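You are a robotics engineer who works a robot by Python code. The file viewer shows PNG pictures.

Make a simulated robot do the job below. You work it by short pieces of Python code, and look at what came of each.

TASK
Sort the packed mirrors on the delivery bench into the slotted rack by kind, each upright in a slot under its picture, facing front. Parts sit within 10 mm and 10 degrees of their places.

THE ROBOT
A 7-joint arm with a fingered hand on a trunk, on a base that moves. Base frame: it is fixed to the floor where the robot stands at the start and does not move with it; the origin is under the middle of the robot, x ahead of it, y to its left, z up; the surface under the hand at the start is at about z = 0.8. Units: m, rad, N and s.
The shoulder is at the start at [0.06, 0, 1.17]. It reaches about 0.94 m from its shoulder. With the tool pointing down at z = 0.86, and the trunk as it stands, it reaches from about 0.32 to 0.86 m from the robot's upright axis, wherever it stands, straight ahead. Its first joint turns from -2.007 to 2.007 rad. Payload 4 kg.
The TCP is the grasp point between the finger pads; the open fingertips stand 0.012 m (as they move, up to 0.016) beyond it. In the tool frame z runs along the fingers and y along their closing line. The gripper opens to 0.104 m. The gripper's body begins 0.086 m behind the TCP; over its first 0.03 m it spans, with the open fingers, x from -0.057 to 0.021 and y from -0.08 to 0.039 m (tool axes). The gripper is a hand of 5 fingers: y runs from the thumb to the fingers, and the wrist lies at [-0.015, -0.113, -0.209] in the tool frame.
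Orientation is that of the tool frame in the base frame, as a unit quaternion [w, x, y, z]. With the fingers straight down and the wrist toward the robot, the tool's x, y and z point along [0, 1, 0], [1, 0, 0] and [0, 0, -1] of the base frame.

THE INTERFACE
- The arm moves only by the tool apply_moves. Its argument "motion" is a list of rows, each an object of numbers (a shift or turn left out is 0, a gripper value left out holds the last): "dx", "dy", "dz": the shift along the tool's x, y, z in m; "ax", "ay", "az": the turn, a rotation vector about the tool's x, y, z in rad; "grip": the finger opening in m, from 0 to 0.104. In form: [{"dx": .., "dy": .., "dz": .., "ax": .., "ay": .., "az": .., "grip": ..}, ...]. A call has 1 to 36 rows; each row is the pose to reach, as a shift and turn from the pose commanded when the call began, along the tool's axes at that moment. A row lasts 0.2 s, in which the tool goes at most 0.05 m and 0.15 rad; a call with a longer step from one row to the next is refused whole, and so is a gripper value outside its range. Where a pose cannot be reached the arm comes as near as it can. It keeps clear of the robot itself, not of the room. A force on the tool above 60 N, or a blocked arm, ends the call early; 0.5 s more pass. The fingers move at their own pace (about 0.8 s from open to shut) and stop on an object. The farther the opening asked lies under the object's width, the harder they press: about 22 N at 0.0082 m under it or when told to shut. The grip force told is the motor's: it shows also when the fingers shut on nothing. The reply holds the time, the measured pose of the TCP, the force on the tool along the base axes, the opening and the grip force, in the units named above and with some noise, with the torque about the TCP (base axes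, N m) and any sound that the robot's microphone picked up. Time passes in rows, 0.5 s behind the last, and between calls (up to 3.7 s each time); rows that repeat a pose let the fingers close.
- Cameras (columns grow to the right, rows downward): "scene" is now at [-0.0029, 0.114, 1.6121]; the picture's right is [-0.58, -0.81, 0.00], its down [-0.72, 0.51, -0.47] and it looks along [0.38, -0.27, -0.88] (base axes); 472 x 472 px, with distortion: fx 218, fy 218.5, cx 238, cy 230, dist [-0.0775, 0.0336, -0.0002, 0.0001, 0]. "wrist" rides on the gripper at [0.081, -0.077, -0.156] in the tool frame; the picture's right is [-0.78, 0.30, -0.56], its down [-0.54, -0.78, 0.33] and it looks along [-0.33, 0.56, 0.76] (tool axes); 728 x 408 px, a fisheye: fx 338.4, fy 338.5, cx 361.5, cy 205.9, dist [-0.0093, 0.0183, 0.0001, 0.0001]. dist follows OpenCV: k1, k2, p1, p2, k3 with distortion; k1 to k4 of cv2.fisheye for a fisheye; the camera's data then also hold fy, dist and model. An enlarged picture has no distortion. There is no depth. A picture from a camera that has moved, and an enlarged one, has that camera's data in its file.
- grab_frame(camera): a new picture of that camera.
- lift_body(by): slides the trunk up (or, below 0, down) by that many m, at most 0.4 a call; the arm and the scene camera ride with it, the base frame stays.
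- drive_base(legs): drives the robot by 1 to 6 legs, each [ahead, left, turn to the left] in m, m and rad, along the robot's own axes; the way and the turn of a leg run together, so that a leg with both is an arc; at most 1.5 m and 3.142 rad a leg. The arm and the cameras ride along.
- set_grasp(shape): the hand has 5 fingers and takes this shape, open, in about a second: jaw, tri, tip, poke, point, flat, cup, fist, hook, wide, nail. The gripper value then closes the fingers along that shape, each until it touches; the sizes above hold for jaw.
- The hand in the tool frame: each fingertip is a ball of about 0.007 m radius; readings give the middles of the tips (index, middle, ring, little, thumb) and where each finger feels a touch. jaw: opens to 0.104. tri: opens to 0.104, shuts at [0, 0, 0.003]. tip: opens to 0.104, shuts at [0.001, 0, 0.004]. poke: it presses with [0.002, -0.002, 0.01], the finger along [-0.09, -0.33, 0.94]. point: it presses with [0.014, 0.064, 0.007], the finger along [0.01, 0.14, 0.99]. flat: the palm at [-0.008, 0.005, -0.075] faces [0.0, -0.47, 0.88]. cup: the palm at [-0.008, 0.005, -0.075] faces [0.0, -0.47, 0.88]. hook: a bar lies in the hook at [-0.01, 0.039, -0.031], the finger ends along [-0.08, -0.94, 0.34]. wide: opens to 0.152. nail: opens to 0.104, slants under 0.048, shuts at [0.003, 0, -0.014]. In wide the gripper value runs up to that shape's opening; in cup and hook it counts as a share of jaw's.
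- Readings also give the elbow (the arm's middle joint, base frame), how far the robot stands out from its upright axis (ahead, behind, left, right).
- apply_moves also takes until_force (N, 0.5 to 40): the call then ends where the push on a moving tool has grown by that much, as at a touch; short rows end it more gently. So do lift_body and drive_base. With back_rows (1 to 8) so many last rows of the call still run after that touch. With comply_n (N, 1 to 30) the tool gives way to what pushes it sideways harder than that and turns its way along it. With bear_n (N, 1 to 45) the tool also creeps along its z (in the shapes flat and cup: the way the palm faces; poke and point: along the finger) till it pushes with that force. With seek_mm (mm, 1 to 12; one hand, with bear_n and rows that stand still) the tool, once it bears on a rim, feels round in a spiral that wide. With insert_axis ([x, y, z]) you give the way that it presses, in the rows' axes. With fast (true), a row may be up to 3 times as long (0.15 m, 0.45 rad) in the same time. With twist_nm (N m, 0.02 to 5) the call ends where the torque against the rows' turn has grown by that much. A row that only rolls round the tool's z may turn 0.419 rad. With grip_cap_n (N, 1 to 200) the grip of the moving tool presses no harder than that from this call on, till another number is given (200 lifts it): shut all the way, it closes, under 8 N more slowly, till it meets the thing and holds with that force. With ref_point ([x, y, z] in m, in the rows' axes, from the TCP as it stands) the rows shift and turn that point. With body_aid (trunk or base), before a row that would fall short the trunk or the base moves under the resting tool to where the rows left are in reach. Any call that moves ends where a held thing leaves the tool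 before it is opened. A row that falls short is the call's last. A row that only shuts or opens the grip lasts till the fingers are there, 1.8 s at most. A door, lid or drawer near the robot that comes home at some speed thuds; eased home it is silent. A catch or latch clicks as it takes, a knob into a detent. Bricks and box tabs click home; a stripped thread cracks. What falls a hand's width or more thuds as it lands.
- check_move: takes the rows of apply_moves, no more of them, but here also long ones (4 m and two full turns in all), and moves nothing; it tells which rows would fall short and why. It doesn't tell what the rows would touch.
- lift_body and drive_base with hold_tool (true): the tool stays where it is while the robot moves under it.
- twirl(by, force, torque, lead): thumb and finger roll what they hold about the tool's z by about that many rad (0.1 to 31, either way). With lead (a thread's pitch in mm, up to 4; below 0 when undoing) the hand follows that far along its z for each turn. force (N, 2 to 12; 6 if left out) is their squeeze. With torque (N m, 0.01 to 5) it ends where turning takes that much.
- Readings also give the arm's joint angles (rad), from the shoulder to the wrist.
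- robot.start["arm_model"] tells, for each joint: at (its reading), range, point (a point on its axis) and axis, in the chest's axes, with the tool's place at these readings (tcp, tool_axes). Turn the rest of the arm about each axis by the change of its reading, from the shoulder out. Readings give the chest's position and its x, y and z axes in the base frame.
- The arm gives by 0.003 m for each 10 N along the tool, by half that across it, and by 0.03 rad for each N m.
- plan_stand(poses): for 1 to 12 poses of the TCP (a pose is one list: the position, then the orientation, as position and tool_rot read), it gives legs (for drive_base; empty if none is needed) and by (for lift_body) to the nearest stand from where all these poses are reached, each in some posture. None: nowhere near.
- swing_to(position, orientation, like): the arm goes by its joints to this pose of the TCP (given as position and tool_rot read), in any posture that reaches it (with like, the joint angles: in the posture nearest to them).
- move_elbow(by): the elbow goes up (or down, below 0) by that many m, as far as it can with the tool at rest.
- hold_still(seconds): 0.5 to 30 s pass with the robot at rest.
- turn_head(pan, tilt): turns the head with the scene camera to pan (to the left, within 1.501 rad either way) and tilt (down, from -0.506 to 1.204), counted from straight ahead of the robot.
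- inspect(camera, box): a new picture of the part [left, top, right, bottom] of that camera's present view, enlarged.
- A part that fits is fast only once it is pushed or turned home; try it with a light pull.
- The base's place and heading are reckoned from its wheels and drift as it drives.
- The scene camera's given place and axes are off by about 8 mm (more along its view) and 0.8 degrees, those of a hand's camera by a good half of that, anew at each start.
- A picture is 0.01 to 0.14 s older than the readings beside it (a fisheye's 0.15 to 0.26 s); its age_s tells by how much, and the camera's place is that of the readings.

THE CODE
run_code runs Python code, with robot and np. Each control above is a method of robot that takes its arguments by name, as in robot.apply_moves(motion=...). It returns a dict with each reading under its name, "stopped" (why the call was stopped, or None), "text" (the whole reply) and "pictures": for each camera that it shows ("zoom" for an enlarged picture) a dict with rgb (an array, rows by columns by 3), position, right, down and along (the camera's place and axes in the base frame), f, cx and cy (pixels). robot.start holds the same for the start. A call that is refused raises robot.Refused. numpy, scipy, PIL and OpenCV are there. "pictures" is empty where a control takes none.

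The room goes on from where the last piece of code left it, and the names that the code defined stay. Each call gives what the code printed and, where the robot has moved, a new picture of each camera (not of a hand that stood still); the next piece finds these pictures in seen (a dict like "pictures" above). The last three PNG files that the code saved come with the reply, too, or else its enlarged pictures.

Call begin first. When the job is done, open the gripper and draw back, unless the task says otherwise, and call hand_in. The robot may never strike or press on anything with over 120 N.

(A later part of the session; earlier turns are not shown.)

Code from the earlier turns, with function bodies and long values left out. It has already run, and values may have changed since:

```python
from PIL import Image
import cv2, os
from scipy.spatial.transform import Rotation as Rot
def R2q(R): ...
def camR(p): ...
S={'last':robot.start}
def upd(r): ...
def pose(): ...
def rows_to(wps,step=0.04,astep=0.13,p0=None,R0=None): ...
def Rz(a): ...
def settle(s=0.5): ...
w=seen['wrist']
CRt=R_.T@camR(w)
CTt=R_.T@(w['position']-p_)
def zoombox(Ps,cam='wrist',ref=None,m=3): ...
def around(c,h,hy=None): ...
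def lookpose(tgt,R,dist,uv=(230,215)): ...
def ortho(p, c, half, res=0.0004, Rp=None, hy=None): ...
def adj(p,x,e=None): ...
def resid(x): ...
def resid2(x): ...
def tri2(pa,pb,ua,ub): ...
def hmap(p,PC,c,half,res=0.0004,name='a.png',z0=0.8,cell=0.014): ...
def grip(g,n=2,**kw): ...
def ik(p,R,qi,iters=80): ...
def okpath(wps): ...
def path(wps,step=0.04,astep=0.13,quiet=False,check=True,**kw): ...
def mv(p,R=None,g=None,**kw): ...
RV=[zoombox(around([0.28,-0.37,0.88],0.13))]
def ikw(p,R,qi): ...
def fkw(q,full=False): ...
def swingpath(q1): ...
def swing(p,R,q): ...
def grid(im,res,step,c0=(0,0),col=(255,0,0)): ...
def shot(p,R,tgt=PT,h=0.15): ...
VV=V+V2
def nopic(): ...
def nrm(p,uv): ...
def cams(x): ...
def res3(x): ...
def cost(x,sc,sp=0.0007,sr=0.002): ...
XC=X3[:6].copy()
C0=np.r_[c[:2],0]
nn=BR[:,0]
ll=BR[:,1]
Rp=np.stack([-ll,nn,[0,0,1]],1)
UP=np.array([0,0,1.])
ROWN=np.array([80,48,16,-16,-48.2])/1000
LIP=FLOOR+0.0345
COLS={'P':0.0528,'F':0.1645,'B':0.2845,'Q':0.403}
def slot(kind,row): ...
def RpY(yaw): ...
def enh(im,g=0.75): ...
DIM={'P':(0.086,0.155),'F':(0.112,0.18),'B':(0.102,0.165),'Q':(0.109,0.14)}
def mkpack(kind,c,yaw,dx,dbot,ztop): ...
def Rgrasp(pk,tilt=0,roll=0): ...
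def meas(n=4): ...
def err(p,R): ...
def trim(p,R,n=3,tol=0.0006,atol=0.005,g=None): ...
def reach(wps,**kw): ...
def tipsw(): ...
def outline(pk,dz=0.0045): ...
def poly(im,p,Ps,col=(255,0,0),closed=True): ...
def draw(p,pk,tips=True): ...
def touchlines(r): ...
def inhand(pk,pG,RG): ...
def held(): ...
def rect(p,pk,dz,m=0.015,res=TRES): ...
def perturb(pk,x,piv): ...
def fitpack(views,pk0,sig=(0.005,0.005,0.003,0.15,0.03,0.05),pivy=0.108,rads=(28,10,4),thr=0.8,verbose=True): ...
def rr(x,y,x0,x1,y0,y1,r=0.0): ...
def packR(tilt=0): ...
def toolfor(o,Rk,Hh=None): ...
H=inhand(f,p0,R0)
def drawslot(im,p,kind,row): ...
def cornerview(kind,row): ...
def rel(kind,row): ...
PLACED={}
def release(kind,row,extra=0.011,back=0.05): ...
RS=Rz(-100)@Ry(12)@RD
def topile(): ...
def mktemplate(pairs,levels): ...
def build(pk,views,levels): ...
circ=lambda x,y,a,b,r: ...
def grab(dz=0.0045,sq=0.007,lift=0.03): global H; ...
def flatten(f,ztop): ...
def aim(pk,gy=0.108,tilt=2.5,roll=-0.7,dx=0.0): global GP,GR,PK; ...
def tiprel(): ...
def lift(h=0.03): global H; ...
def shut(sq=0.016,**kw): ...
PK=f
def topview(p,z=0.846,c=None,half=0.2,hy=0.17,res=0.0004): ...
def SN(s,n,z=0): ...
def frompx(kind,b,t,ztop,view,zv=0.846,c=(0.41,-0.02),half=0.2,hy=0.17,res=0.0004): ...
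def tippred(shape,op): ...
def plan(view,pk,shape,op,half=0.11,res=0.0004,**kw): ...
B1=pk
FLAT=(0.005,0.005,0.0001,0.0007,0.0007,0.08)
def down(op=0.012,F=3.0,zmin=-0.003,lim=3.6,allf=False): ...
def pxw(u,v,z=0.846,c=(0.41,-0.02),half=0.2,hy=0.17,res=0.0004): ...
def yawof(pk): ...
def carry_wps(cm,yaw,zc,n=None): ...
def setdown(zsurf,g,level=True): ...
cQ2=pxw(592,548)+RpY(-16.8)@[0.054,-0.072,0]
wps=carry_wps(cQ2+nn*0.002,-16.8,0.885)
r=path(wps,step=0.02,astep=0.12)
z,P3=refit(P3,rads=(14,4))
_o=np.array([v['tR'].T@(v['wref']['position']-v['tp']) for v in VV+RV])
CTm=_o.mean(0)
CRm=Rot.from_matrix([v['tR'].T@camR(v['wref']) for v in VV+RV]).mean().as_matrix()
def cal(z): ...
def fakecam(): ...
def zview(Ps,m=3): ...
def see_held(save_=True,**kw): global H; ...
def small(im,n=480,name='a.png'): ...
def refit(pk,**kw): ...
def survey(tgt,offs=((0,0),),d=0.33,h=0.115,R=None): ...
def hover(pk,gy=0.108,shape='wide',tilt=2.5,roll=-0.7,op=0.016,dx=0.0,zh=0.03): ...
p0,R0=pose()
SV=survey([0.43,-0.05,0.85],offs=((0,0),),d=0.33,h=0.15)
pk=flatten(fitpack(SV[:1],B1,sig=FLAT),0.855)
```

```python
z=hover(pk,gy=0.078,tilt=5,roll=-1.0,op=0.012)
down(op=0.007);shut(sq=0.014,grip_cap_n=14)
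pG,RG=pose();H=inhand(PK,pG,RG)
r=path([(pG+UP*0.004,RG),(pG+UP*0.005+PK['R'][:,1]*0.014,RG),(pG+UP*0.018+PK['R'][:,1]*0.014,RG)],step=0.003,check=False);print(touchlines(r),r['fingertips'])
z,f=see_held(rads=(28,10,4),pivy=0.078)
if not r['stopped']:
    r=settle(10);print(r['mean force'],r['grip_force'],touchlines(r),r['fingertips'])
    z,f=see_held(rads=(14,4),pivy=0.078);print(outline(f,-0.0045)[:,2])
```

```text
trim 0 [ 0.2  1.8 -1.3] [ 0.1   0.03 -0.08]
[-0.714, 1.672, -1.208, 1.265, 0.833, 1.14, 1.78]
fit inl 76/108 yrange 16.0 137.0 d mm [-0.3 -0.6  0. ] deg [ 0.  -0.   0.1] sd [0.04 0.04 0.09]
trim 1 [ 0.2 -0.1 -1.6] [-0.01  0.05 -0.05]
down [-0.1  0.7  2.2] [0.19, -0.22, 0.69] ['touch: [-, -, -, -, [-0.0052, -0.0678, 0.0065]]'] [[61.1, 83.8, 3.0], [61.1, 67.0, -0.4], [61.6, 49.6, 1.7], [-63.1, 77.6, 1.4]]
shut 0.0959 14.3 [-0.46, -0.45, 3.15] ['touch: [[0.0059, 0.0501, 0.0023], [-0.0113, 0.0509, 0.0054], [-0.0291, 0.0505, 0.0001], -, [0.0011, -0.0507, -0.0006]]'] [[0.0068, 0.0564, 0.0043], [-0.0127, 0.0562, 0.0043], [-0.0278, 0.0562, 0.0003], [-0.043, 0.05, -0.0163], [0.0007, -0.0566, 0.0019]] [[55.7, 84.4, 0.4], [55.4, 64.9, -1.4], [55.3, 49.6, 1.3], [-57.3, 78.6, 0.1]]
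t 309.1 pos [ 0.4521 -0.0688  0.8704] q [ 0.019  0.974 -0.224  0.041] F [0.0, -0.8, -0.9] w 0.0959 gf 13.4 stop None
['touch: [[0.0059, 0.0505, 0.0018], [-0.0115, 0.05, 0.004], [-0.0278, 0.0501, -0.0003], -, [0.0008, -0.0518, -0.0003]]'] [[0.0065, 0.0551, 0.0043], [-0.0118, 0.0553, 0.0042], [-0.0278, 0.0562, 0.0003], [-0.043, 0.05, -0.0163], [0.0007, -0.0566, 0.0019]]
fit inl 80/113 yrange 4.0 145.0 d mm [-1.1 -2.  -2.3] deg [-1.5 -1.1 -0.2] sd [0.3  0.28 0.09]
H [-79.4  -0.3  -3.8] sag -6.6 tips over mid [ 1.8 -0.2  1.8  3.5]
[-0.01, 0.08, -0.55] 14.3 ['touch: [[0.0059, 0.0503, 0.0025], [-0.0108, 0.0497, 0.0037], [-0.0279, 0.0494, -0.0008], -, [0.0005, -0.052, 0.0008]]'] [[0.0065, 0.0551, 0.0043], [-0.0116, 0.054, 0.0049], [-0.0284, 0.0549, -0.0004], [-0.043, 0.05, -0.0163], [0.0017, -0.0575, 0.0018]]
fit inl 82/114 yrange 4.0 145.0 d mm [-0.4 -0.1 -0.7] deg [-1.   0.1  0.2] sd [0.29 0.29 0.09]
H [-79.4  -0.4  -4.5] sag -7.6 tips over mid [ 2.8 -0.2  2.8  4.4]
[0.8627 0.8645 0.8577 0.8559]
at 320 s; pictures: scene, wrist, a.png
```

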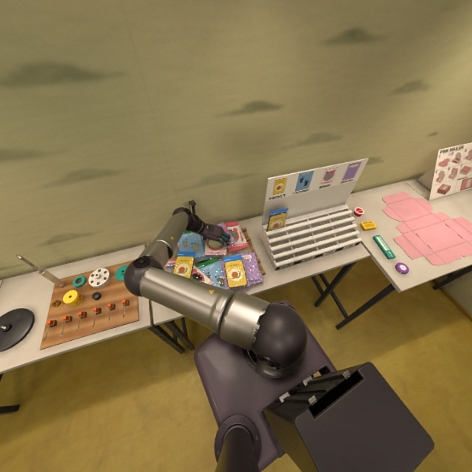

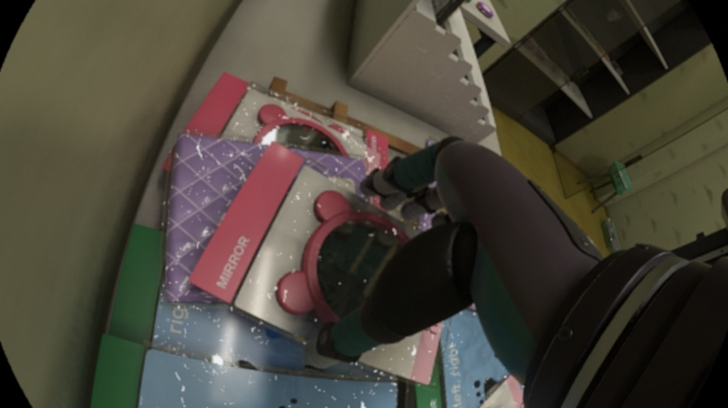

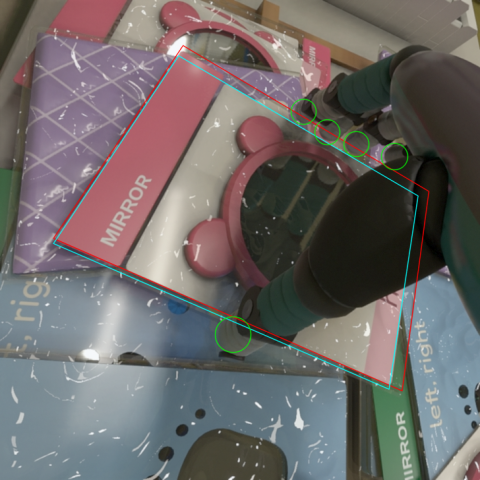

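```python
print(S['last']['grip_force'])
pk=setdown(0.846,0.112)
z,pk=refit(pk,rads=(28,10,4));small(draw(z,pk))
def upright_wps(s=0.07,n=0.40,zb=0.915):
    hp=held();p0,R0=pose();o3=SN(s,n,zb);p3,R3=toolfor(o3,packR(3))
    Rm=Rot.from_matrix([R0,R3]).mean().as_matrix()
    om=0.6*hp['o']+0.4*o3;om[2]=max(hp['o'][2]+0.045,0.895)
    return [(p0+UP*0.025,R0),(om-Rm@H['o'],Rm),(p3,R3)]
aim(pk,gy=0.083,tilt=5,roll=-2)
Hs=H;H=inhand(pk,GP+UP*0.003,GR);Sl=S['last'];S['last']=dict(Sl,position=GP+UP*0.003,tool_rot=R2q(GR));wps=upright_wps();S['last']=Sl
p3,R3=toolfor(slot('B',0)-nn*0.05+UP*0.07,packR(3))
print(okpath(wps+[(wps[-1][0]+UP*0.06-nn*0.03,wps[-1][1]),(p3,R3)]),[w_[0] for w_ in wps],(GP+GR@CTt)@nn)
```

```text
14.6
set [0.9 0.2 2.4] [0.19, 0.16, -0.13]
fit inl 102/136 yrange 20.0 145.0 d mm [-0.3  1.6 -0. ] deg [-0. -0.  0.] sd [0.04 0.04 0.07]
(False, "would fall short: row 10, 11, 12, 13, 14, 15, 16, 17, 18, 19, 20, 21, 22, 23, 24 (row 10: the arm would meet the robot's body; short by 0.014 m and 0.14 rad; another posture of the arm reaches the last pose; with body_aid the robot looks for a place from which the rows are in reach)") [array([ 0.4574, -0.0703,  0.8785]), array([ 0.4337, -0.0957,  0.9577]), array([ 0.375 , -0.1358,  0.9977])] 0.5496325854695691
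at 327 s; pictures: scene, wrist, a.png
```

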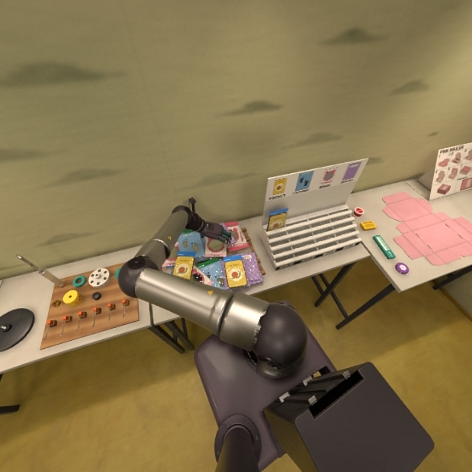

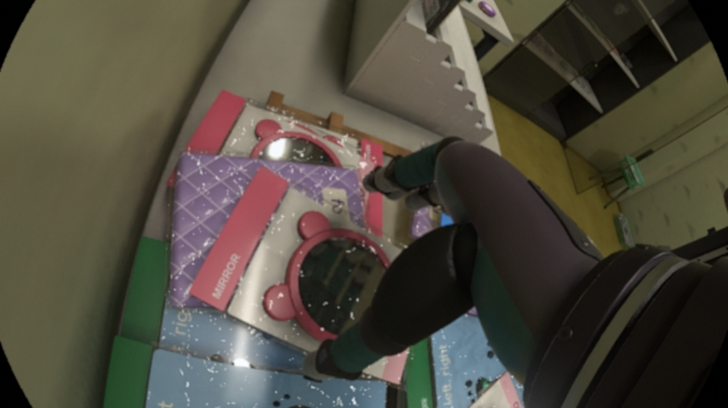

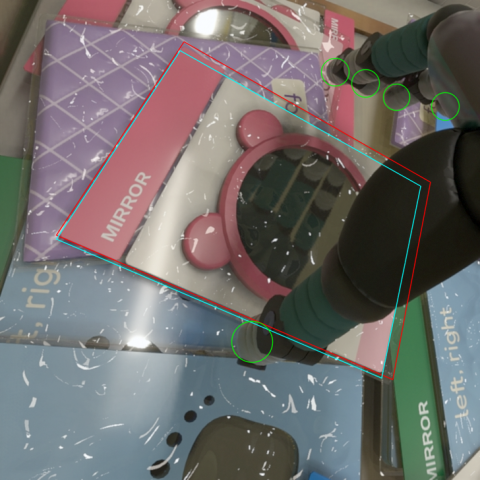

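```python
r=upd(robot.move_elbow(by=0.12));print(r['joint angles'],r['elbow'])
def pretend(fn):
    global H
    Hs=H;H=inhand(PK,GP+UP*0.003,GR);Sl=S['last'];S['last']=dict(Sl,position=GP+UP*0.003,tool_rot=R2q(GR))
    try: return fn()
    finally: S['last']=Sl;H=Hs
def route(kind,row,**kw):
    wps=upright_wps(**kw);p3,R3=toolfor(slot(kind,row)-nn*0.045+UP*0.065,packR(3));p4,R4=toolfor(slot(kind,row),packR(3))
    pm=toolfor(C0+nn*(ROWN[row]-0.03)+ll*0.07+UP*max(LIP[row]+0.04,0.93),packR(3))[0]
    return wps,[(pm,R3),(p3,R3)],[(p4,R4)]
for kw in [dict(),dict(s=0.1,n=0.44,zb=0.94),dict(s=0.13,n=0.42,zb=0.96)]:
    a,b,c_=pretend(lambda:route('B',0,**kw));print(kw,okpath(a),okpath(a+b+c_))
```

```text
[-0.634, 1.564, -1.033, 1.234, 0.611, 1.028, 1.923] [0.1981, 0.2066, 1.2617]
{} (False, "would fall short: row 9, 10, 11, 12, 13 (row 9: the arm would meet the robot's body; short by 0.007 m and 0.07 rad; another posture of the arm reaches the last pose; with body_aid the robot looks for a place from which the rows are in reach)") (False, "would fall short: row 9, 10, 11, 12, 13, 14, 15, 16, 17, 18, 19 (row 9: the arm would meet the robot's body; short by 0.007 m and 0.07 rad; another posture of the arm reaches the last pose; with body_aid the robot looks for a place from which the rows are in reach)")
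{'s': 0.1, 'n': 0.44, 'zb': 0.94} (False, "would fall short: row 9, 10, 11, 12, 13 (row 9: the arm would meet the robot's body; short by 0.005 m and 0.035 rad; another posture of the arm reaches the last pose; with body_aid the robot looks for a place from which the rows are in reach)") (False, "would fall short: row 9, 10, 11, 12, 13, 14, 15, 16 (row 9: the arm would meet the robot's body; short by 0.005 m and 0.035 rad; another posture of the arm reaches the last pose; with body_aid the robot looks for a place from which the rows are in reach)")
{'s': 0.13, 'n': 0.42, 'zb': 0.96} (True, 'every row is in reach') (True, 'every row is in reach')
at 329 s; pictures: scene, wrist
```

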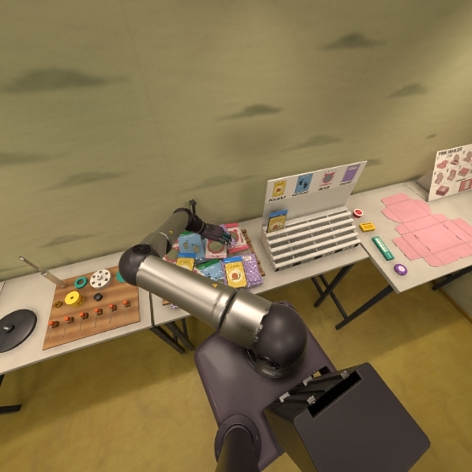

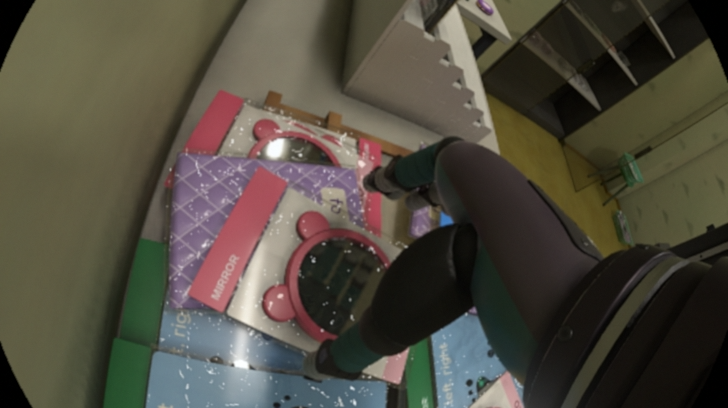

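```python
for i in range(2):
    r=upd(robot.move_elbow(by=0.1));print(r['joint angles'],r['elbow'],r['position'],[l for l in r['text'].split('\n') if 'elbow' in l])
for kw in [dict(),dict(s=0.1,n=0.44,zb=0.94),dict(s=0.11,n=0.42,zb=0.96)]:
    a,b,c_=pretend(lambda:route('B',0,**kw));print(kw,okpath(a)[0],okpath(a+b+c_)[1][:100])
```

```text
[-0.634, 1.564, -1.035, 1.232, 0.611, 1.028, 1.923] [0.1981, 0.2066, 1.2617] [0.453, -0.0696, 0.8878] ['elbow: [0.1981, 0.2066, 1.2617]']
[-0.634, 1.564, -1.035, 1.232, 0.611, 1.028, 1.923] [0.1981, 0.2066, 1.2617] [0.453, -0.0696, 0.8878] ['elbow: [0.1981, 0.2066, 1.2617]']
{} False would fall short: row 9, 10, 11, 12, 13, 14, 15, 16, 17 (row 9: the arm would meet the robot's body;
{'s': 0.1, 'n': 0.44, 'zb': 0.94} False would fall short: row 9, 10, 11, 12, 13, 14, 15, 16, 17 (row 9: the arm would meet the robot's body;
{'s': 0.11, 'n': 0.42, 'zb': 0.96} True every row is in reach
at 331 s; pictures: scene, wrist
```

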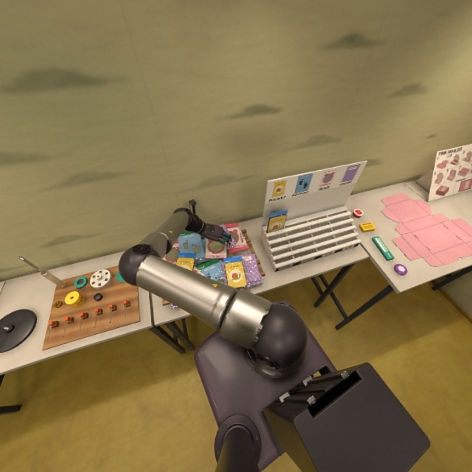

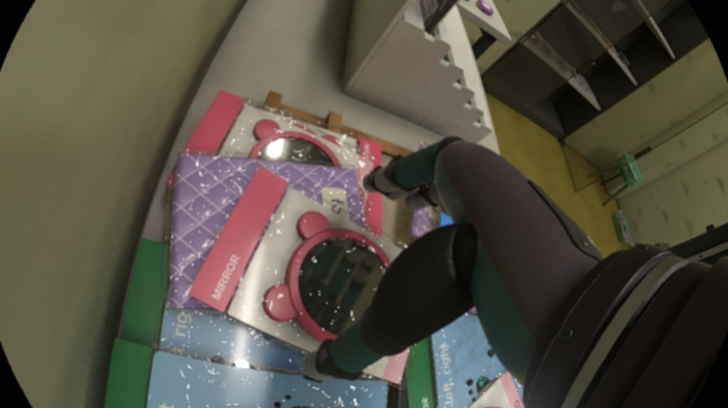

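```python
UPK=dict(s=0.11,n=0.42,zb=0.96)
def take(op=0.007,sq=0.014,cap=15,pre=None,lim=3.6,ringlim=5.0,go_up=True):
    global H
    down(op=op,lim=lim);shut(sq=sq,grip_cap_n=cap)
    r=S['last'];t=np.array(tiprel());wide=r['shape']=='wide'
    if r['grip_force']<0.6*cap or max(t[[0,1,3],2])>3.8 or (wide and t[2,2]>ringlim):
        grip(DIM[PK['kind']][0]+op);raise RuntimeError('poor grip')
    pG,RG=pose();H=inhand(PK,pG,RG)
    r=path([(pG+UP*0.004,RG)]+([(pG+UP*0.005+pre,RG)] if pre is not None else [])+[(pG+UP*0.011+(0 if pre is None else pre),RG)],step=0.004,check=False,quiet=True)
    print('lift',r['width'],r['grip_force'],touchlines(r),r['fingertips'])
    if r['stopped'] or r['grip_force']<0.6*cap: raise RuntimeError('lost')
    if go_up:
        r=path(upright_wps(**UPK),step=0.025,astep=0.14,check=False);print(r['joint angles'],r['grip_force'],touchlines(r))
z,pk=refit(pk,rads=(10,4));aim(pk,gy=0.083,tilt=5,roll=-2)
take(op=0.006)
z,f=see_held(rads=(28,10,4),pivy=0.083)
```

```text
fit inl 106/140 yrange 16.0 145.0 d mm [-0.2  0.7  0. ] deg [-0.  -0.   0.2] sd [0.04 0.04 0.06]
trim 1 [-0.8 -0.1  0.3] [0.46 0.29 0.05]
down [0.2 0.6 4. ] [0.07, 0.19, 1.4] ['touch: [-, [-0.0158, 0.0647, 0.0111], -, -, -]'] [[60.1, 89.0, 4.6], [61.8, 73.0, 2.7], [61.0, 54.7, 5.3], [-61.8, 83.3, 0.8]]
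shut 0.1006 14.6 [-0.11, 0.04, 2.41] ['touch: [[0.0065, 0.0553, 0.0029], [-0.0121, 0.0556, 0.0036], [-0.0282, 0.0551, 0.0005], -, [0.0008, -0.0465, 0.0]]'] [[0.0059, 0.0576, 0.0021], [-0.0107, 0.0593, 0.0035], [-0.0289, 0.0601, 0.0002], [-0.0432, 0.0522, -0.0168], [0.0016, -0.0517, 0.0036]] [[56.8, 89.5, 5.1], [58.5, 73.0, 2.3], [59.2, 54.6, 4.1], [-52.4, 85.9, -0.5]]
Traceback (most recent call last):
  File "code72", line 16, in <module>
    take(op=0.006)
    ~~~~^^^^^^^^^^
  File "code72", line 8, in take
    grip(DIM[PK['kind']][0]+op);raise RuntimeError('poor grip')
                                ^^^^^^^^^^^^^^^^^^^^^^^^^^^^^^^
RuntimeError: poor grip
at 342 s; pictures: scene, wrist, 524_zoom.png
```

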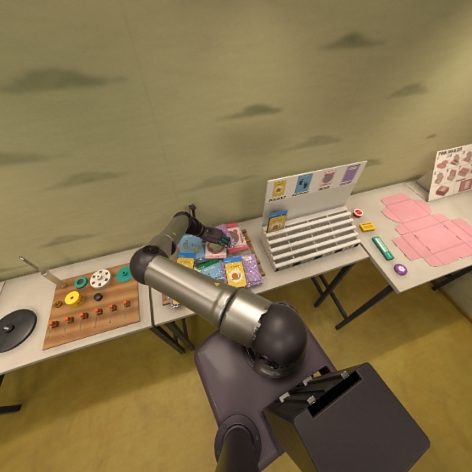

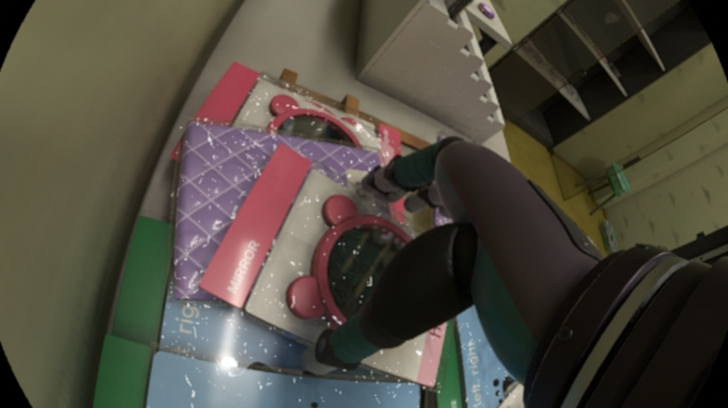

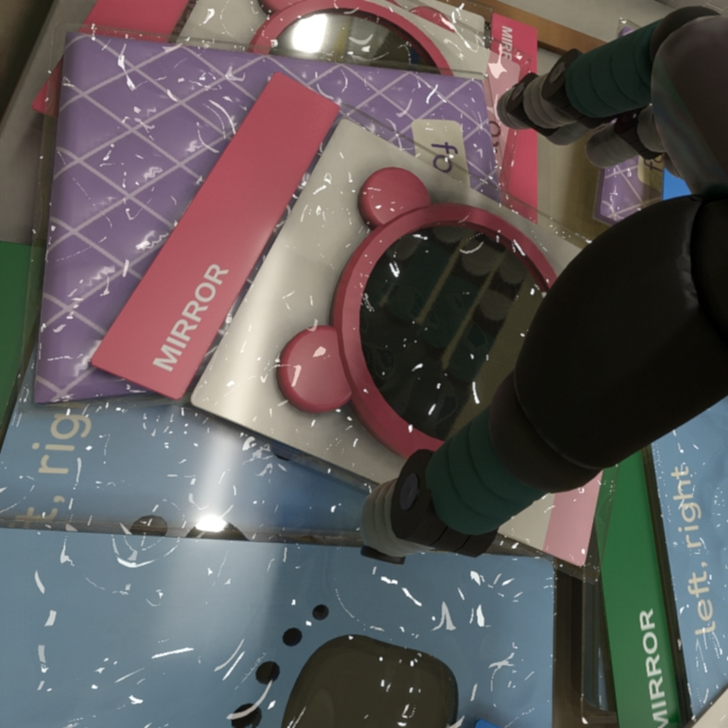

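```python
p0,R0=pose();mv(p0+UP*0.03,R0,quiet=True);upd(robot.set_grasp(shape='tri'));settle()
z,pk=refit(pk,rads=(28,10,4))
aim(pk,gy=0.082,tilt=0.5,roll=-1.5);print((GP+GR@CTt)@nn,S['last']['fingertips'])
reach([(GP+UP*0.022,GR)]);z,pk=refit(pk,rads=(10,4));aim(pk,gy=0.082,tilt=0.5,roll=-1.5);small(draw(z,pk));print(tiprel())
a,b,c_=pretend(lambda:route('B',0,**UPK));print(okpath(a+b+c_))
```

```text
fit inl 63/104 yrange 16.0 145.0 d mm [-1.7 -2.4  0.1] deg [-0.  -0.   0.5] sd [0.04 0.04 0.07]
0.558378807453157 [[0.0086, 0.0538, 0.0041], [-0.0094, 0.0588, 0.0038], [-0.0257, -0.007, -0.0542], [-0.0359, -0.0085, -0.0617], [0.0004, -0.0604, 0.0017]]
trim 2 [-1.4 -0.4  1.2] [ 0.33 -0.24  0.34]
fit inl 51/89 yrange 51.0 141.0 d mm [-0.3  0.7 -0. ] deg [-0.  -0.  -0.1] sd [0.04 0.04 0.08]
[[53.4, 90.8, 18.6], [58.3, 72.8, 18.9], [-9.4, 56.3, 74.5], [-60.9, 83.0, 17.1]]
(True, 'every row is in reach')
at 348 s; pictures: scene, wrist, a.png
```

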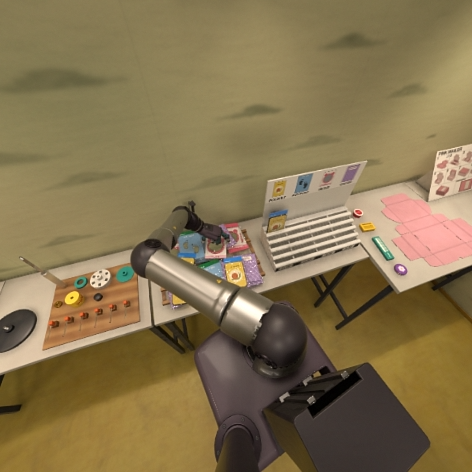

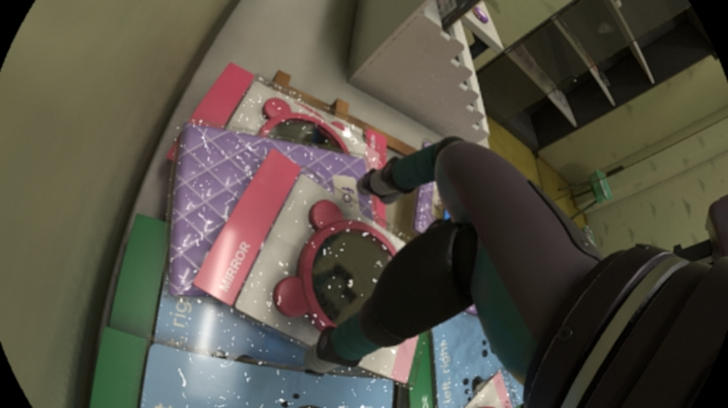

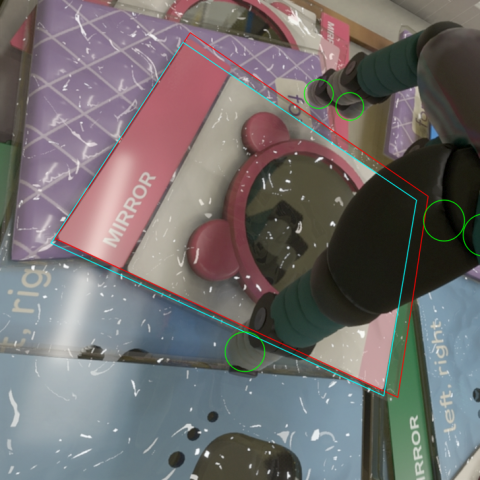

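```python
def fullopen():
    for i in range(3):
        grip(0.085);r=grip(0.104,3);t=np.array(r['fingertips'])
        if t[0,1]>0.0572 and t[1,1]>0.0572 and t[4,1]<-0.058: break
    print('open',t[[0,1,4],1]);return t
t=fullopen()
if t[0,1]>0.057:
    aim(pk,gy=0.082,tilt=0.5,roll=-1.5,dx=0.001)
    take(op=0.006)
    z,f=see_held(rads=(28,10,4),pivy=0.083)
```

```text
open [ 0.0583  0.0591 -0.0601]
trim 1 [-0.   2.1  0.6] [-0.2   0.    0.31]
down [-0.9  0.3  5.2] [-0.35, -0.05, 1.65] ['touch: [-, [-0.012, 0.0615, 0.0119], -, -, -]'] [[59.4, 90.1, 4.1], [59.2, 73.2, 2.3], [-7.5, 55.0, 59.0], [-59.0, 81.6, 2.8]]
Traceback (most recent call last):
  File "code74", line 10, in <module>
    take(op=0.006)
    ~~~~^^^^^^^^^^
  File "code72", line 5, in take
    down(op=op,lim=lim);shut(sq=sq,grip_cap_n=cap)
                        ~~~~^^^^^^^^^^^^^^^^^^^^^^
  File "code55", line 7, in shut
    r=upd(robot.apply_moves(motion=[{'grip':w_+0.003},{'grip':w_-0.002},{'grip':w_-0.008},{'grip':w_-sq},{'grip':w_-sq},{'grip':w_-sq}],**kw))
          ~~~~~~~~~~~~~~~~~^^^^^^^^^^^^^^^^^^^^^^^^^^^^^^^^^^^^^^^^^^^^^^^^^^^^^^^^^^^^^^^^^^^^^^^^^^^^^^^^^^^^^^^^^^^^^^^^^^^^^^^^^^^^^^^^^^
Refused: 0.105 is not a number from 0 to 0.104
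at 362 s; pictures: scene, wrist
```

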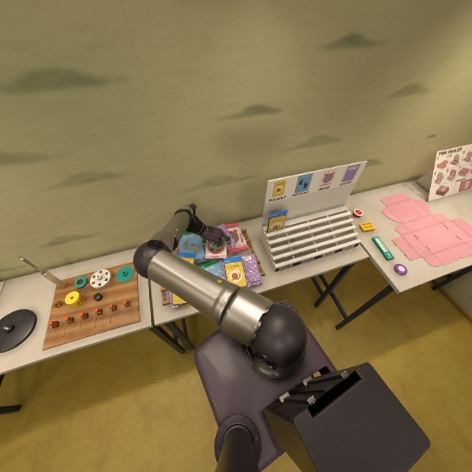

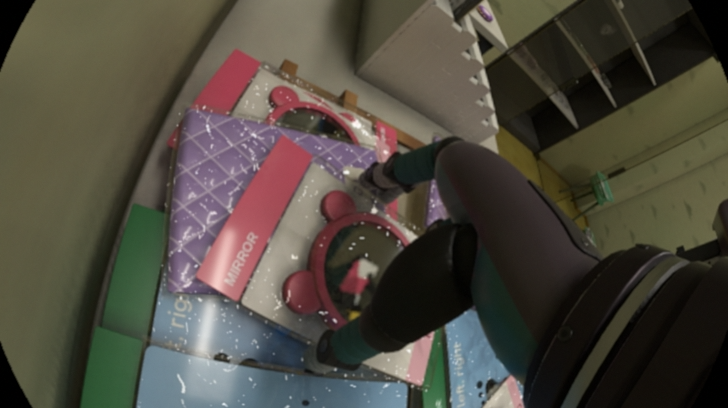

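```python
def gmax(): return 0.152 if S['last']['shape']=='wide' else 0.104
def shut(sq=0.016,**kw):
    w_=DIM[PK['kind']][0]
    r=upd(robot.apply_moves(motion=[{'grip':min(g,gmax()-0.004)} for g in (w_+0.003,w_-0.002,w_-0.008,w_-sq,w_-sq,w_-sq)],**kw))
    print('shut',r['width'],r['grip_force'],r.get('mean force'),touchlines(r),tiprel())
def take(op=0.007,sq=0.014,cap=15,pre=None,lim=3.6,ringlim=5.0,go_up=True,dodown=True,tlim=3.8):
    global H
    if dodown: down(op=op,lim=lim)
    shut(sq=sq,grip_cap_n=cap)
    r=S['last'];t=np.array(tiprel());wide=r['shape']=='wide'
    if r['grip_force']<0.6*cap or max(t[[0,1,3],2])>tlim or (wide and t[2,2]>ringlim):
        grip(min(DIM[PK['kind']][0]+op,gmax()));raise RuntimeError('poor grip')
    pG,RG=pose();H=inhand(PK,pG,RG)
    r=path([(pG+UP*0.004,RG)]+([(pG+UP*0.005+pre,RG)] if pre is not None else [])+[(pG+UP*0.011+(0 if pre is None else pre),RG)],step=0.004,check=False,quiet=True)
    print('lift',r['width'],r['grip_force'],touchlines(r),r['fingertips'])
    if r['stopped'] or r['grip_force']<0.6*cap: raise RuntimeError('lost')
    if go_up:
        r=path(upright_wps(**UPK),step=0.025,astep=0.14,check=False);print(r['joint angles'],r['grip_force'],touchlines(r))
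take(op=0.006,dodown=False)
z,f=see_held(rads=(28,10,4),pivy=0.083)
```

```text
shut 0.0949 14.6 [-0.15, 0.04, 1.68] ['touch: [[0.0096, 0.0498, 0.0032], [-0.0088, 0.0513, 0.0055], -, -, [-0.0003, -0.0513, 0.0004]]'] [[57.6, 89.6, 4.4], [56.6, 71.9, 2.7], [-7.1, 56.4, 67.7], [-55.6, 81.3, 1.1]]
Traceback (most recent call last):
  File "code75", line 20, in <module>
    take(op=0.006,dodown=False)
    ~~~~^^^^^^^^^^^^^^^^^^^^^^^
  File "code75", line 13, in take
    grip(min(DIM[PK['kind']][0]+op,gmax()));raise RuntimeError('poor grip')
                                            ^^^^^^^^^^^^^^^^^^^^^^^^^^^^^^^
RuntimeError: poor grip
at 369 s; pictures: scene, wrist
```

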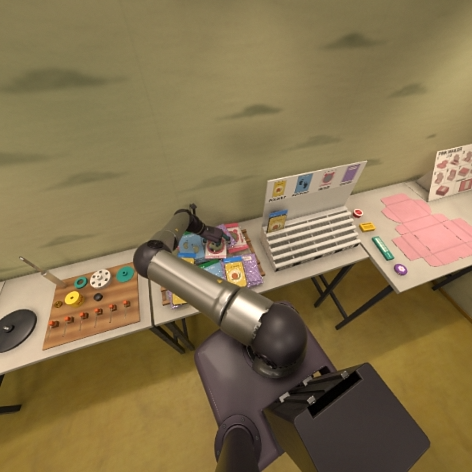

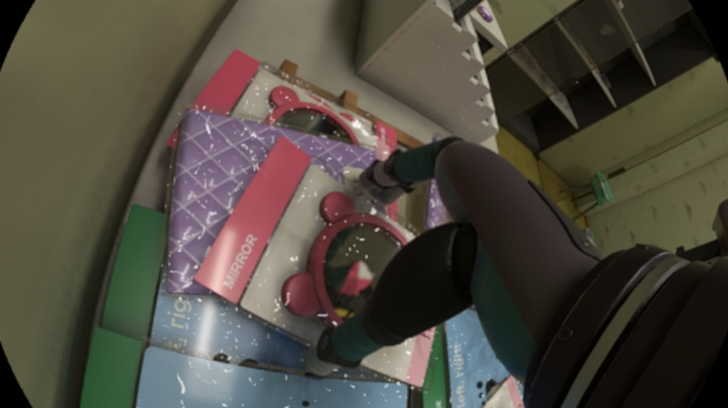

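```python
p0,R0=pose();mv(p0+UP*0.022,R0,quiet=True,step=0.008);settle();fullopen()
z,pk=refit(pk,rads=(14,4))
aim(pk,gy=0.077,tilt=-3.5,roll=-1.5,dx=0.0005);print((GP+GR@CTt)@nn)
assert (GP+GR@CTt)@nn<0.568
down(op=0.006,F=4.5)
take(op=0.006,dodown=False)
z,f=see_held(rads=(28,10,4),pivy=0.078)
```

```text
open [ 0.0597  0.0592 -0.0603]
fit inl 54/103 yrange 16.0 141.0 d mm [ 1.2 -0.6  0. ] deg [-0.  -0.   0.1] sd [0.04 0.04 0.08]
0.5635779718232309
trim 1 [ 0.5 -0.5  0.6] [ 0.08 -0.06 -0.25]
down [ 0.5 -0.3  5.2] [0.22, -0.14, 0.7] ['touch: [-, [-0.0043, 0.0625, 0.0119], -, -, -]'] [[60.4, 85.1, 3.2], [59.8, 68.1, 2.9], [-7.4, 56.1, 60.6], [-59.1, 78.1, 3.1]]
shut 0.0967 14.6 [0.03, -0.04, 1.77] ['touch: [[0.0099, 0.0502, 0.0023], [-0.0077, 0.0527, 0.0048], -, -, [-0.0003, -0.0516, -0.0006]]'] [[56.4, 86.2, 1.9], [56.6, 68.7, 2.5], [-9.2, 57.4, 69.1], [-56.7, 77.8, 0.9]]
lift 0.0981 15.3 ['touch: [[0.0092, 0.052, 0.0017], [-0.0086, 0.0506, 0.004], -, -, [0.0007, -0.0506, 0.0]]'] [[0.0087, 0.0561, 0.0036], [-0.0088, 0.0563, 0.0041], [-0.0247, -0.0046, -0.0649], [-0.0362, -0.0053, -0.0705], [-0.0003, -0.0569, 0.0029]]
t 386.8 pos [ 0.3857 -0.1789  1.04  ] q [ 0.066  0.707 -0.071  0.701] F [0.5, -0.2, -1.2] w 0.098 gf 14.8 stop None
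[-0.874, 1.735, -0.85, 2.032, 1.244, -0.726, 2.279] 14.8 ['touch: [[0.0079, 0.0511, 0.0032], [-0.0086, 0.0506, 0.0044], -, -, [-0.0002, -0.0506, 0.0019]]']
fit inl 67/83 yrange 16.0 145.0 d mm [-0.8 -0.9 -0.5] deg [-1.5 -1.2 -0.7] sd [0.25 0.22 0.13]
H [-78.4  -2.    7.9] sag 2.0 tips over mid [ 1.   1.6 70.5  1.7]
at 387 s; pictures: scene, wrist, a.png
```

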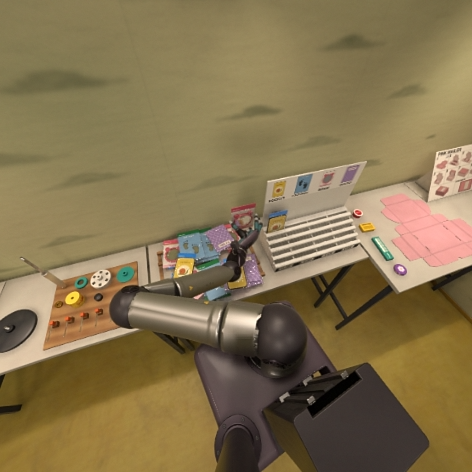

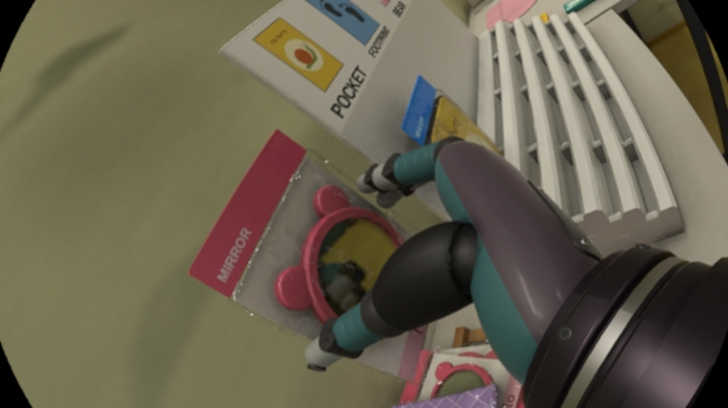

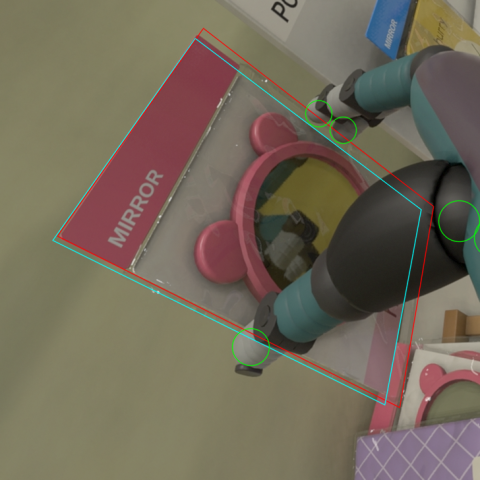

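```python
ORDER='PFBQ'
def transit_n(kind,row):
    occ=[r_ for (k,r_) in PLACED if ORDER.index(k)<=ORDER.index(kind)+1]
    return min([ROWN[row]-0.035]+[ROWN[r_]-0.042 for r_ in occ])
def torack_wps(kind,row,tilt=3):
    nt=transit_n(kind,row);zb=max(LIP[row]+0.03,0.93)
    pm,R3=toolfor(C0+nn*nt+ll*0.085+UP*0.955,packR(tilt))
    p3,_=toolfor(C0+nn*nt-ll*COLS[kind]+UP*zb,packR(tilt))
    p3b,_=toolfor(slot(kind,row)-nn*0.03+UP*0.058,packR(tilt))
    return [(pm,R3),(p3,R3),(p3b,R3)]
def torack(kind,row,**kw):
    wps=torack_wps(kind,row);p4,R4=toolfor(slot(kind,row),packR(2))
    ok,t=okpath(wps+[(p4,R4)])
    if not ok: raise RuntimeError(t)
    r=path(wps,step=0.03,check=False);print(r['joint angles'],r['elbow'],touchlines(r))
    return see_held(save_=False,rads=(14,4),**kw)
def over(kind,row,tilt=3,ds=0.0):
    p,R=toolfor(slot(kind,row)+UP*0.042-ll*ds-nn*0.0005,packR(tilt))
    r=path([(p-nn*0.008+UP*0.008,R),(p+UP*0.003,R)],step=0.008,check=False,quiet=True,until_force=3.0)
    if r['stopped']: raise RuntimeError('touch on approach')
    settle();trim(p,R,n=2,tol=0.0009,atol=0.007)
    hp=held();c=hp['o']-hp['R'][:,0]*(DIM[kind][0]/2-0.012)
    z=zview(np.array([c+a for a in np.vstack([np.eye(3),-np.eye(3)])*0.032]))
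    hp=dict(kind=H['kind'],o=z['tp']+z['tR']@H['o'],R=z['tR']@H['R'])
    im=draw(z,hp,False);drawslot(im,z,kind,row);print(rel(kind,row));return im
z,f=torack('B',0,pivy=0.078)
small(over('B',0),600)
```

```text
t 392.0 pos [ 0.2711 -0.5568  1.0201] q [ 0.066  0.7   -0.061  0.709] F [0.1, 0.7, -1.2] w 0.098 gf 15.1 stop None
[0.393, 1.873, -1.121, 1.51, 0.482, -1.258, 2.669] [0.2273, -0.1269, 1.1548] ['touch: [[0.0077, 0.0509, 0.0042], [-0.0091, 0.0506, 0.005], -, -, [0.0006, -0.0511, 0.002]]']
fit inl 71/95 yrange 16.0 145.0 d mm [ 0.2  0.1 -1.6] deg [-2.5 -0.2 -0.2] sd [0.23 0.18 0.1 ]
H [-78.4  -2.1   6.1] sag -0.4 tips over mid [ 3.   2.5 71.   5.3]
trim 1 [ 0.2 -0.2 -0. ] [-0.02  0.21 -0.14]
bottom s,n,z mm [-0.3 -0.4 42.1]  tilt,yaw,roll [ 3.2  0.1 -0.1]
at 396 s; pictures: scene, wrist, a.png
```

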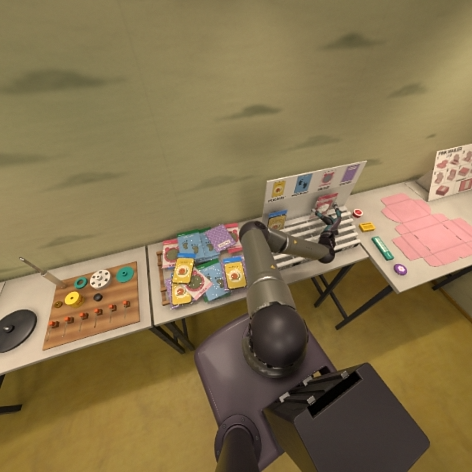

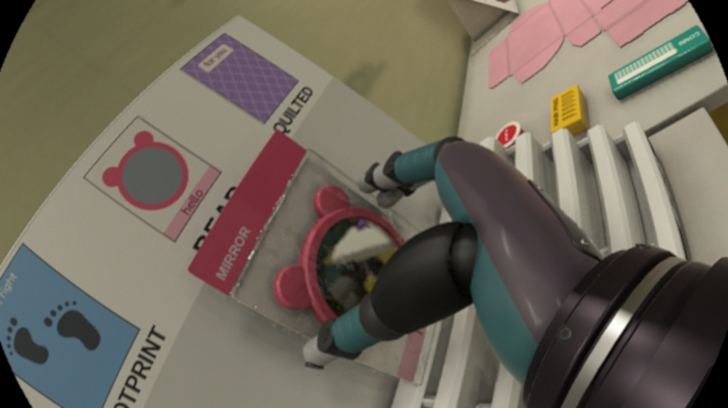

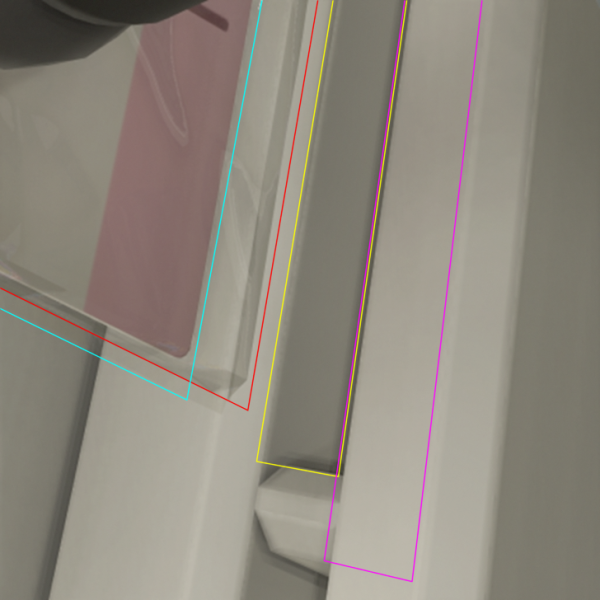

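```python
def insert(kind,row,tilt=(2.5,1.0),F=3.0,ds=0.0,dn=0.0):
    o=slot(kind,row)-ll*ds+nn*dn
    p1,R1=toolfor(o+UP*0.02,packR(tilt[0]));p2,R2_=toolfor(o-UP*0.005,packR(tilt[1]))
    r=upd(robot.apply_moves(motion=rows_to([(p1,R1),(p2,R2_)],step=0.003),until_force=F));st=r['stopped']
    r=settle();print('insert',bool(st),rel(kind,row),r['mean force'],r['grip_force'],touchlines(r))
    return (held()['o']-slot(kind,row))[2]
def release(kind,row,extra=0.008,back=0.05):
    w_=DIM[kind][0];gm=gmax()
    r=upd(robot.apply_moves(motion=[{'grip':min(g,gm)} for g in (w_,w_+0.004,w_+extra,w_+extra,w_+extra)]));print('open',r['width'],r.get('mean force'),touchlines(r))
    p0,R0=pose()
    r=path([(p0-nn*0.016,R0)],step=0.004,check=False,quiet=True,until_force=3.0)
    r=path([(p0-nn*back+UP*0.03,R0)],step=0.015,check=False,quiet=True);settle()
    pk=dict(kind=kind,o=slot(kind,row),R=packR(0))
    z=zview(outline(pk),m=12)
    PLACED[kind,row]=pk
    f=fitpack([z],pk,sig=(0.003,0.003,0.006,0.06,0.03,0.03),rads=(40,12,4))
    d=f['o']-slot(kind,row);a=Rot.from_matrix(packR(0).T@f['R']).as_rotvec()
    print('placed',kind,row,'s,n,z',(np.array([-d@ll,d@nn,d[2]])*1000).round(1),'deg',np.degrees(a).round(1));PLACED[kind,row]=f
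    small(draw(z,f,False))
    return z,f
dz=insert('B',0)
if dz<0.005: z,f=release('B',0)
else: nopic()
```

```text
insert True bottom s,n,z mm [-1.4  0.1 -1. ]  tilt,yaw,roll [ 1.3 -0.2 -0.1] [-0.55, -0.04, 2.17] 14.8 ['touch: [[0.009, 0.0506, 0.0041], [-0.0081, 0.0512, 0.0039], -, -, [0.001, -0.0522, 0.0024]]']
open 0.0892 [0.25, 0.05, -0.07] ['touch: [[0.0082, 0.0511, 0.0041], [-0.0092, 0.052, 0.0044], -, -, [0.0015, -0.0501, -0.001]]']
fit inl 94/113 yrange 35.0 145.0 d mm [ -2.    1.1 -11.2] deg [-6.2 -1.6 -0.3] sd [0.34 0.25 0.07]
placed B 0 s,n,z [-2.8 -0.4  1.7] deg [-6.2 -1.6 -0.3]
at 415 s; pictures: scene, wrist, a.png
```

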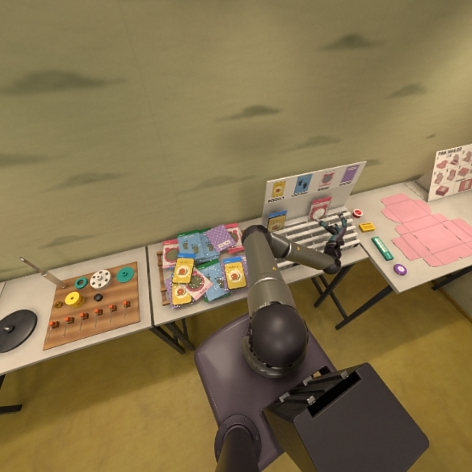

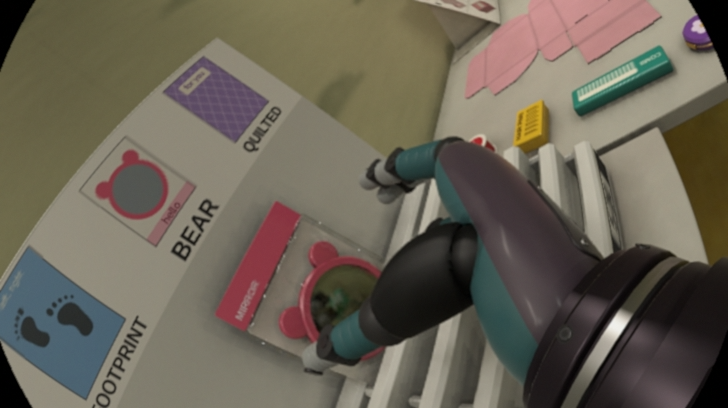

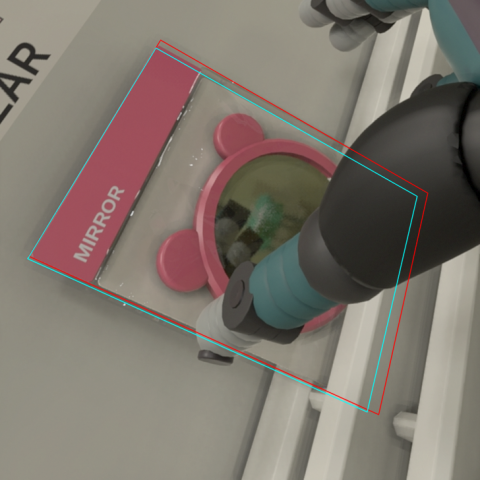

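```python
def openfully(g):
    g=min(g,gmax())
    for i in range(4):
        r=upd(robot.apply_moves(motion=[{'grip':g}]*(2 if i==0 else 3)))
        if r['grip_force']<1.5 and r['width']>g-0.0065: break
    print('open',i,r['width'],r['grip_force'],touchlines(r));return r
def release(kind,row,extra=0.008,back=0.05):
    w_=DIM[kind][0]
    r=openfully(w_+extra)
    if r['grip_force']>1.5: raise RuntimeError('not open')
    p0,R0=pose()
    r=path([(p0-nn*0.016,R0)],step=0.004,check=False,quiet=True,until_force=3.0)
    r=path([(p0-nn*back+UP*0.035,R0)],step=0.015,check=False,quiet=True);settle()
    pk=dict(kind=kind,o=slot(kind,row),R=packR(0))
    z=zview(outline(pk),m=12)
    PLACED[kind,row]=pk
    f=fitpack([z],pk,sig=(0.003,0.003,0.006,0.06,0.03,0.03),rads=(40,12,4))
    d=f['o']-slot(kind,row);a=Rot.from_matrix(packR(0).T@f['R']).as_rotvec()
    print('placed',kind,row,'s,n,z',(np.array([-d@ll,d@nn,d[2]])*1000).round(1),'deg',np.degrees(a).round(1));PLACED[kind,row]=f
    small(draw(z,f,False))
    return z,f
def topile():
    p0,R0=pose();Rm=Rot.from_matrix([R0,RS]).mean().as_matrix()
    s_=-(p0-C0)@ll;n_=min(0.01,(p0-C0)@nn)
    wps=[(C0+nn*n_-ll*s_+UP*1.12,R0)]
    if s_>0.12: wps.append((C0+nn*0.01-ll*0.08+UP*1.12,R0))
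    wps+=[([0.36,-0.14,1.10],Rm),([0.37,-0.03,1.06],RS)]
    r=path(wps,quiet=True);print(r['joint angles'])
topile()
SV=survey([0.48,-0.08,0.846],offs=((0,0),(-0.05,0.02),(0.0,0.06),(-0.04,-0.03)),h=0.115)
cq=[0.484,-0.083,0.845]
ims=[]
for p in SV[:3:2]:
    im,_,_=ortho(p,cq,0.07,0.00028,RpY(181),hy=0.09);ims.append(grid(enh(im),0.00028,0.01))
Image.fromarray(np.hstack(ims)).save('a.png')
```

```text
[-0.654, 0.789, -0.791, 1.752, 0.141, 0.866, 1.667]
[-0.541, 0.918, -0.719, 1.765, 0.201, 0.698, 1.616]
at 429 s; pictures: scene, wrist, a.png
```

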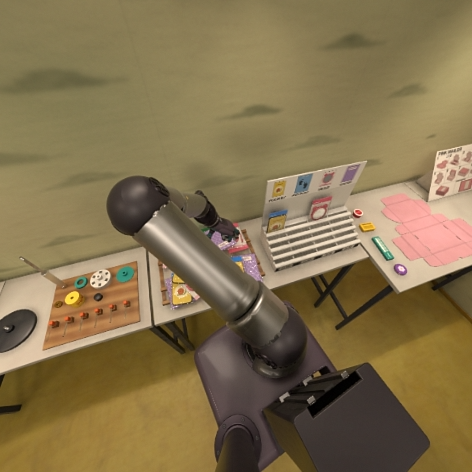

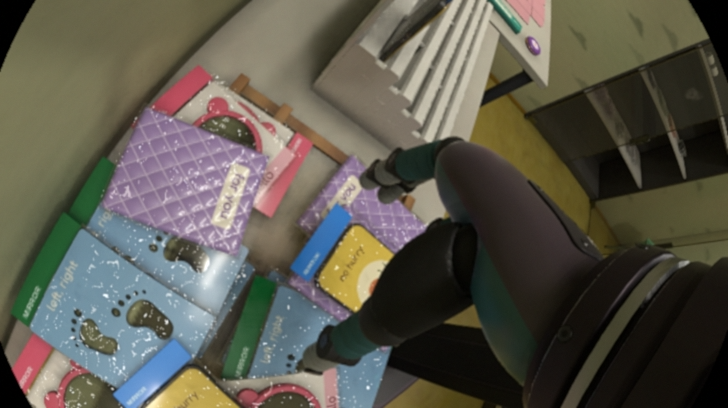

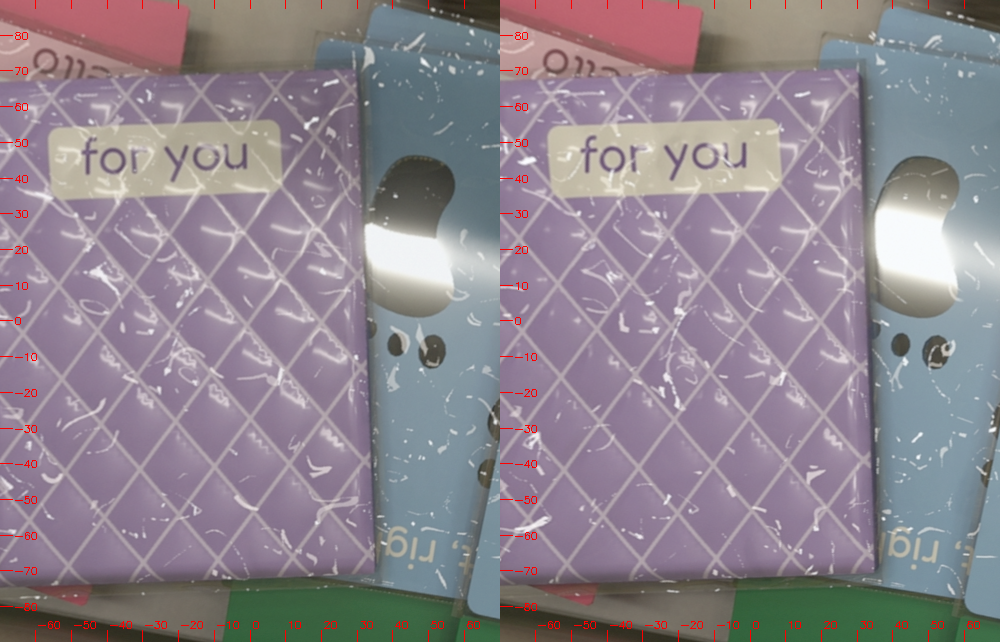

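```python
cq=np.array([0.484,-0.083,0.845])+RpY(181)@[-0.0215,-0.002,0]
ims=[]
for p in [SV[0],SV[3]]:
    im,_,_=ortho(p,cq,0.065,0.00026,RpY(183),hy=0.082);ims.append(grid(enh(im),0.00026,0.01))
Image.fromarray(np.hstack(ims)).save('a.png');print(im.shape)
```

```text
(630, 500, 3)
at 429 s; pictures: a.png
```

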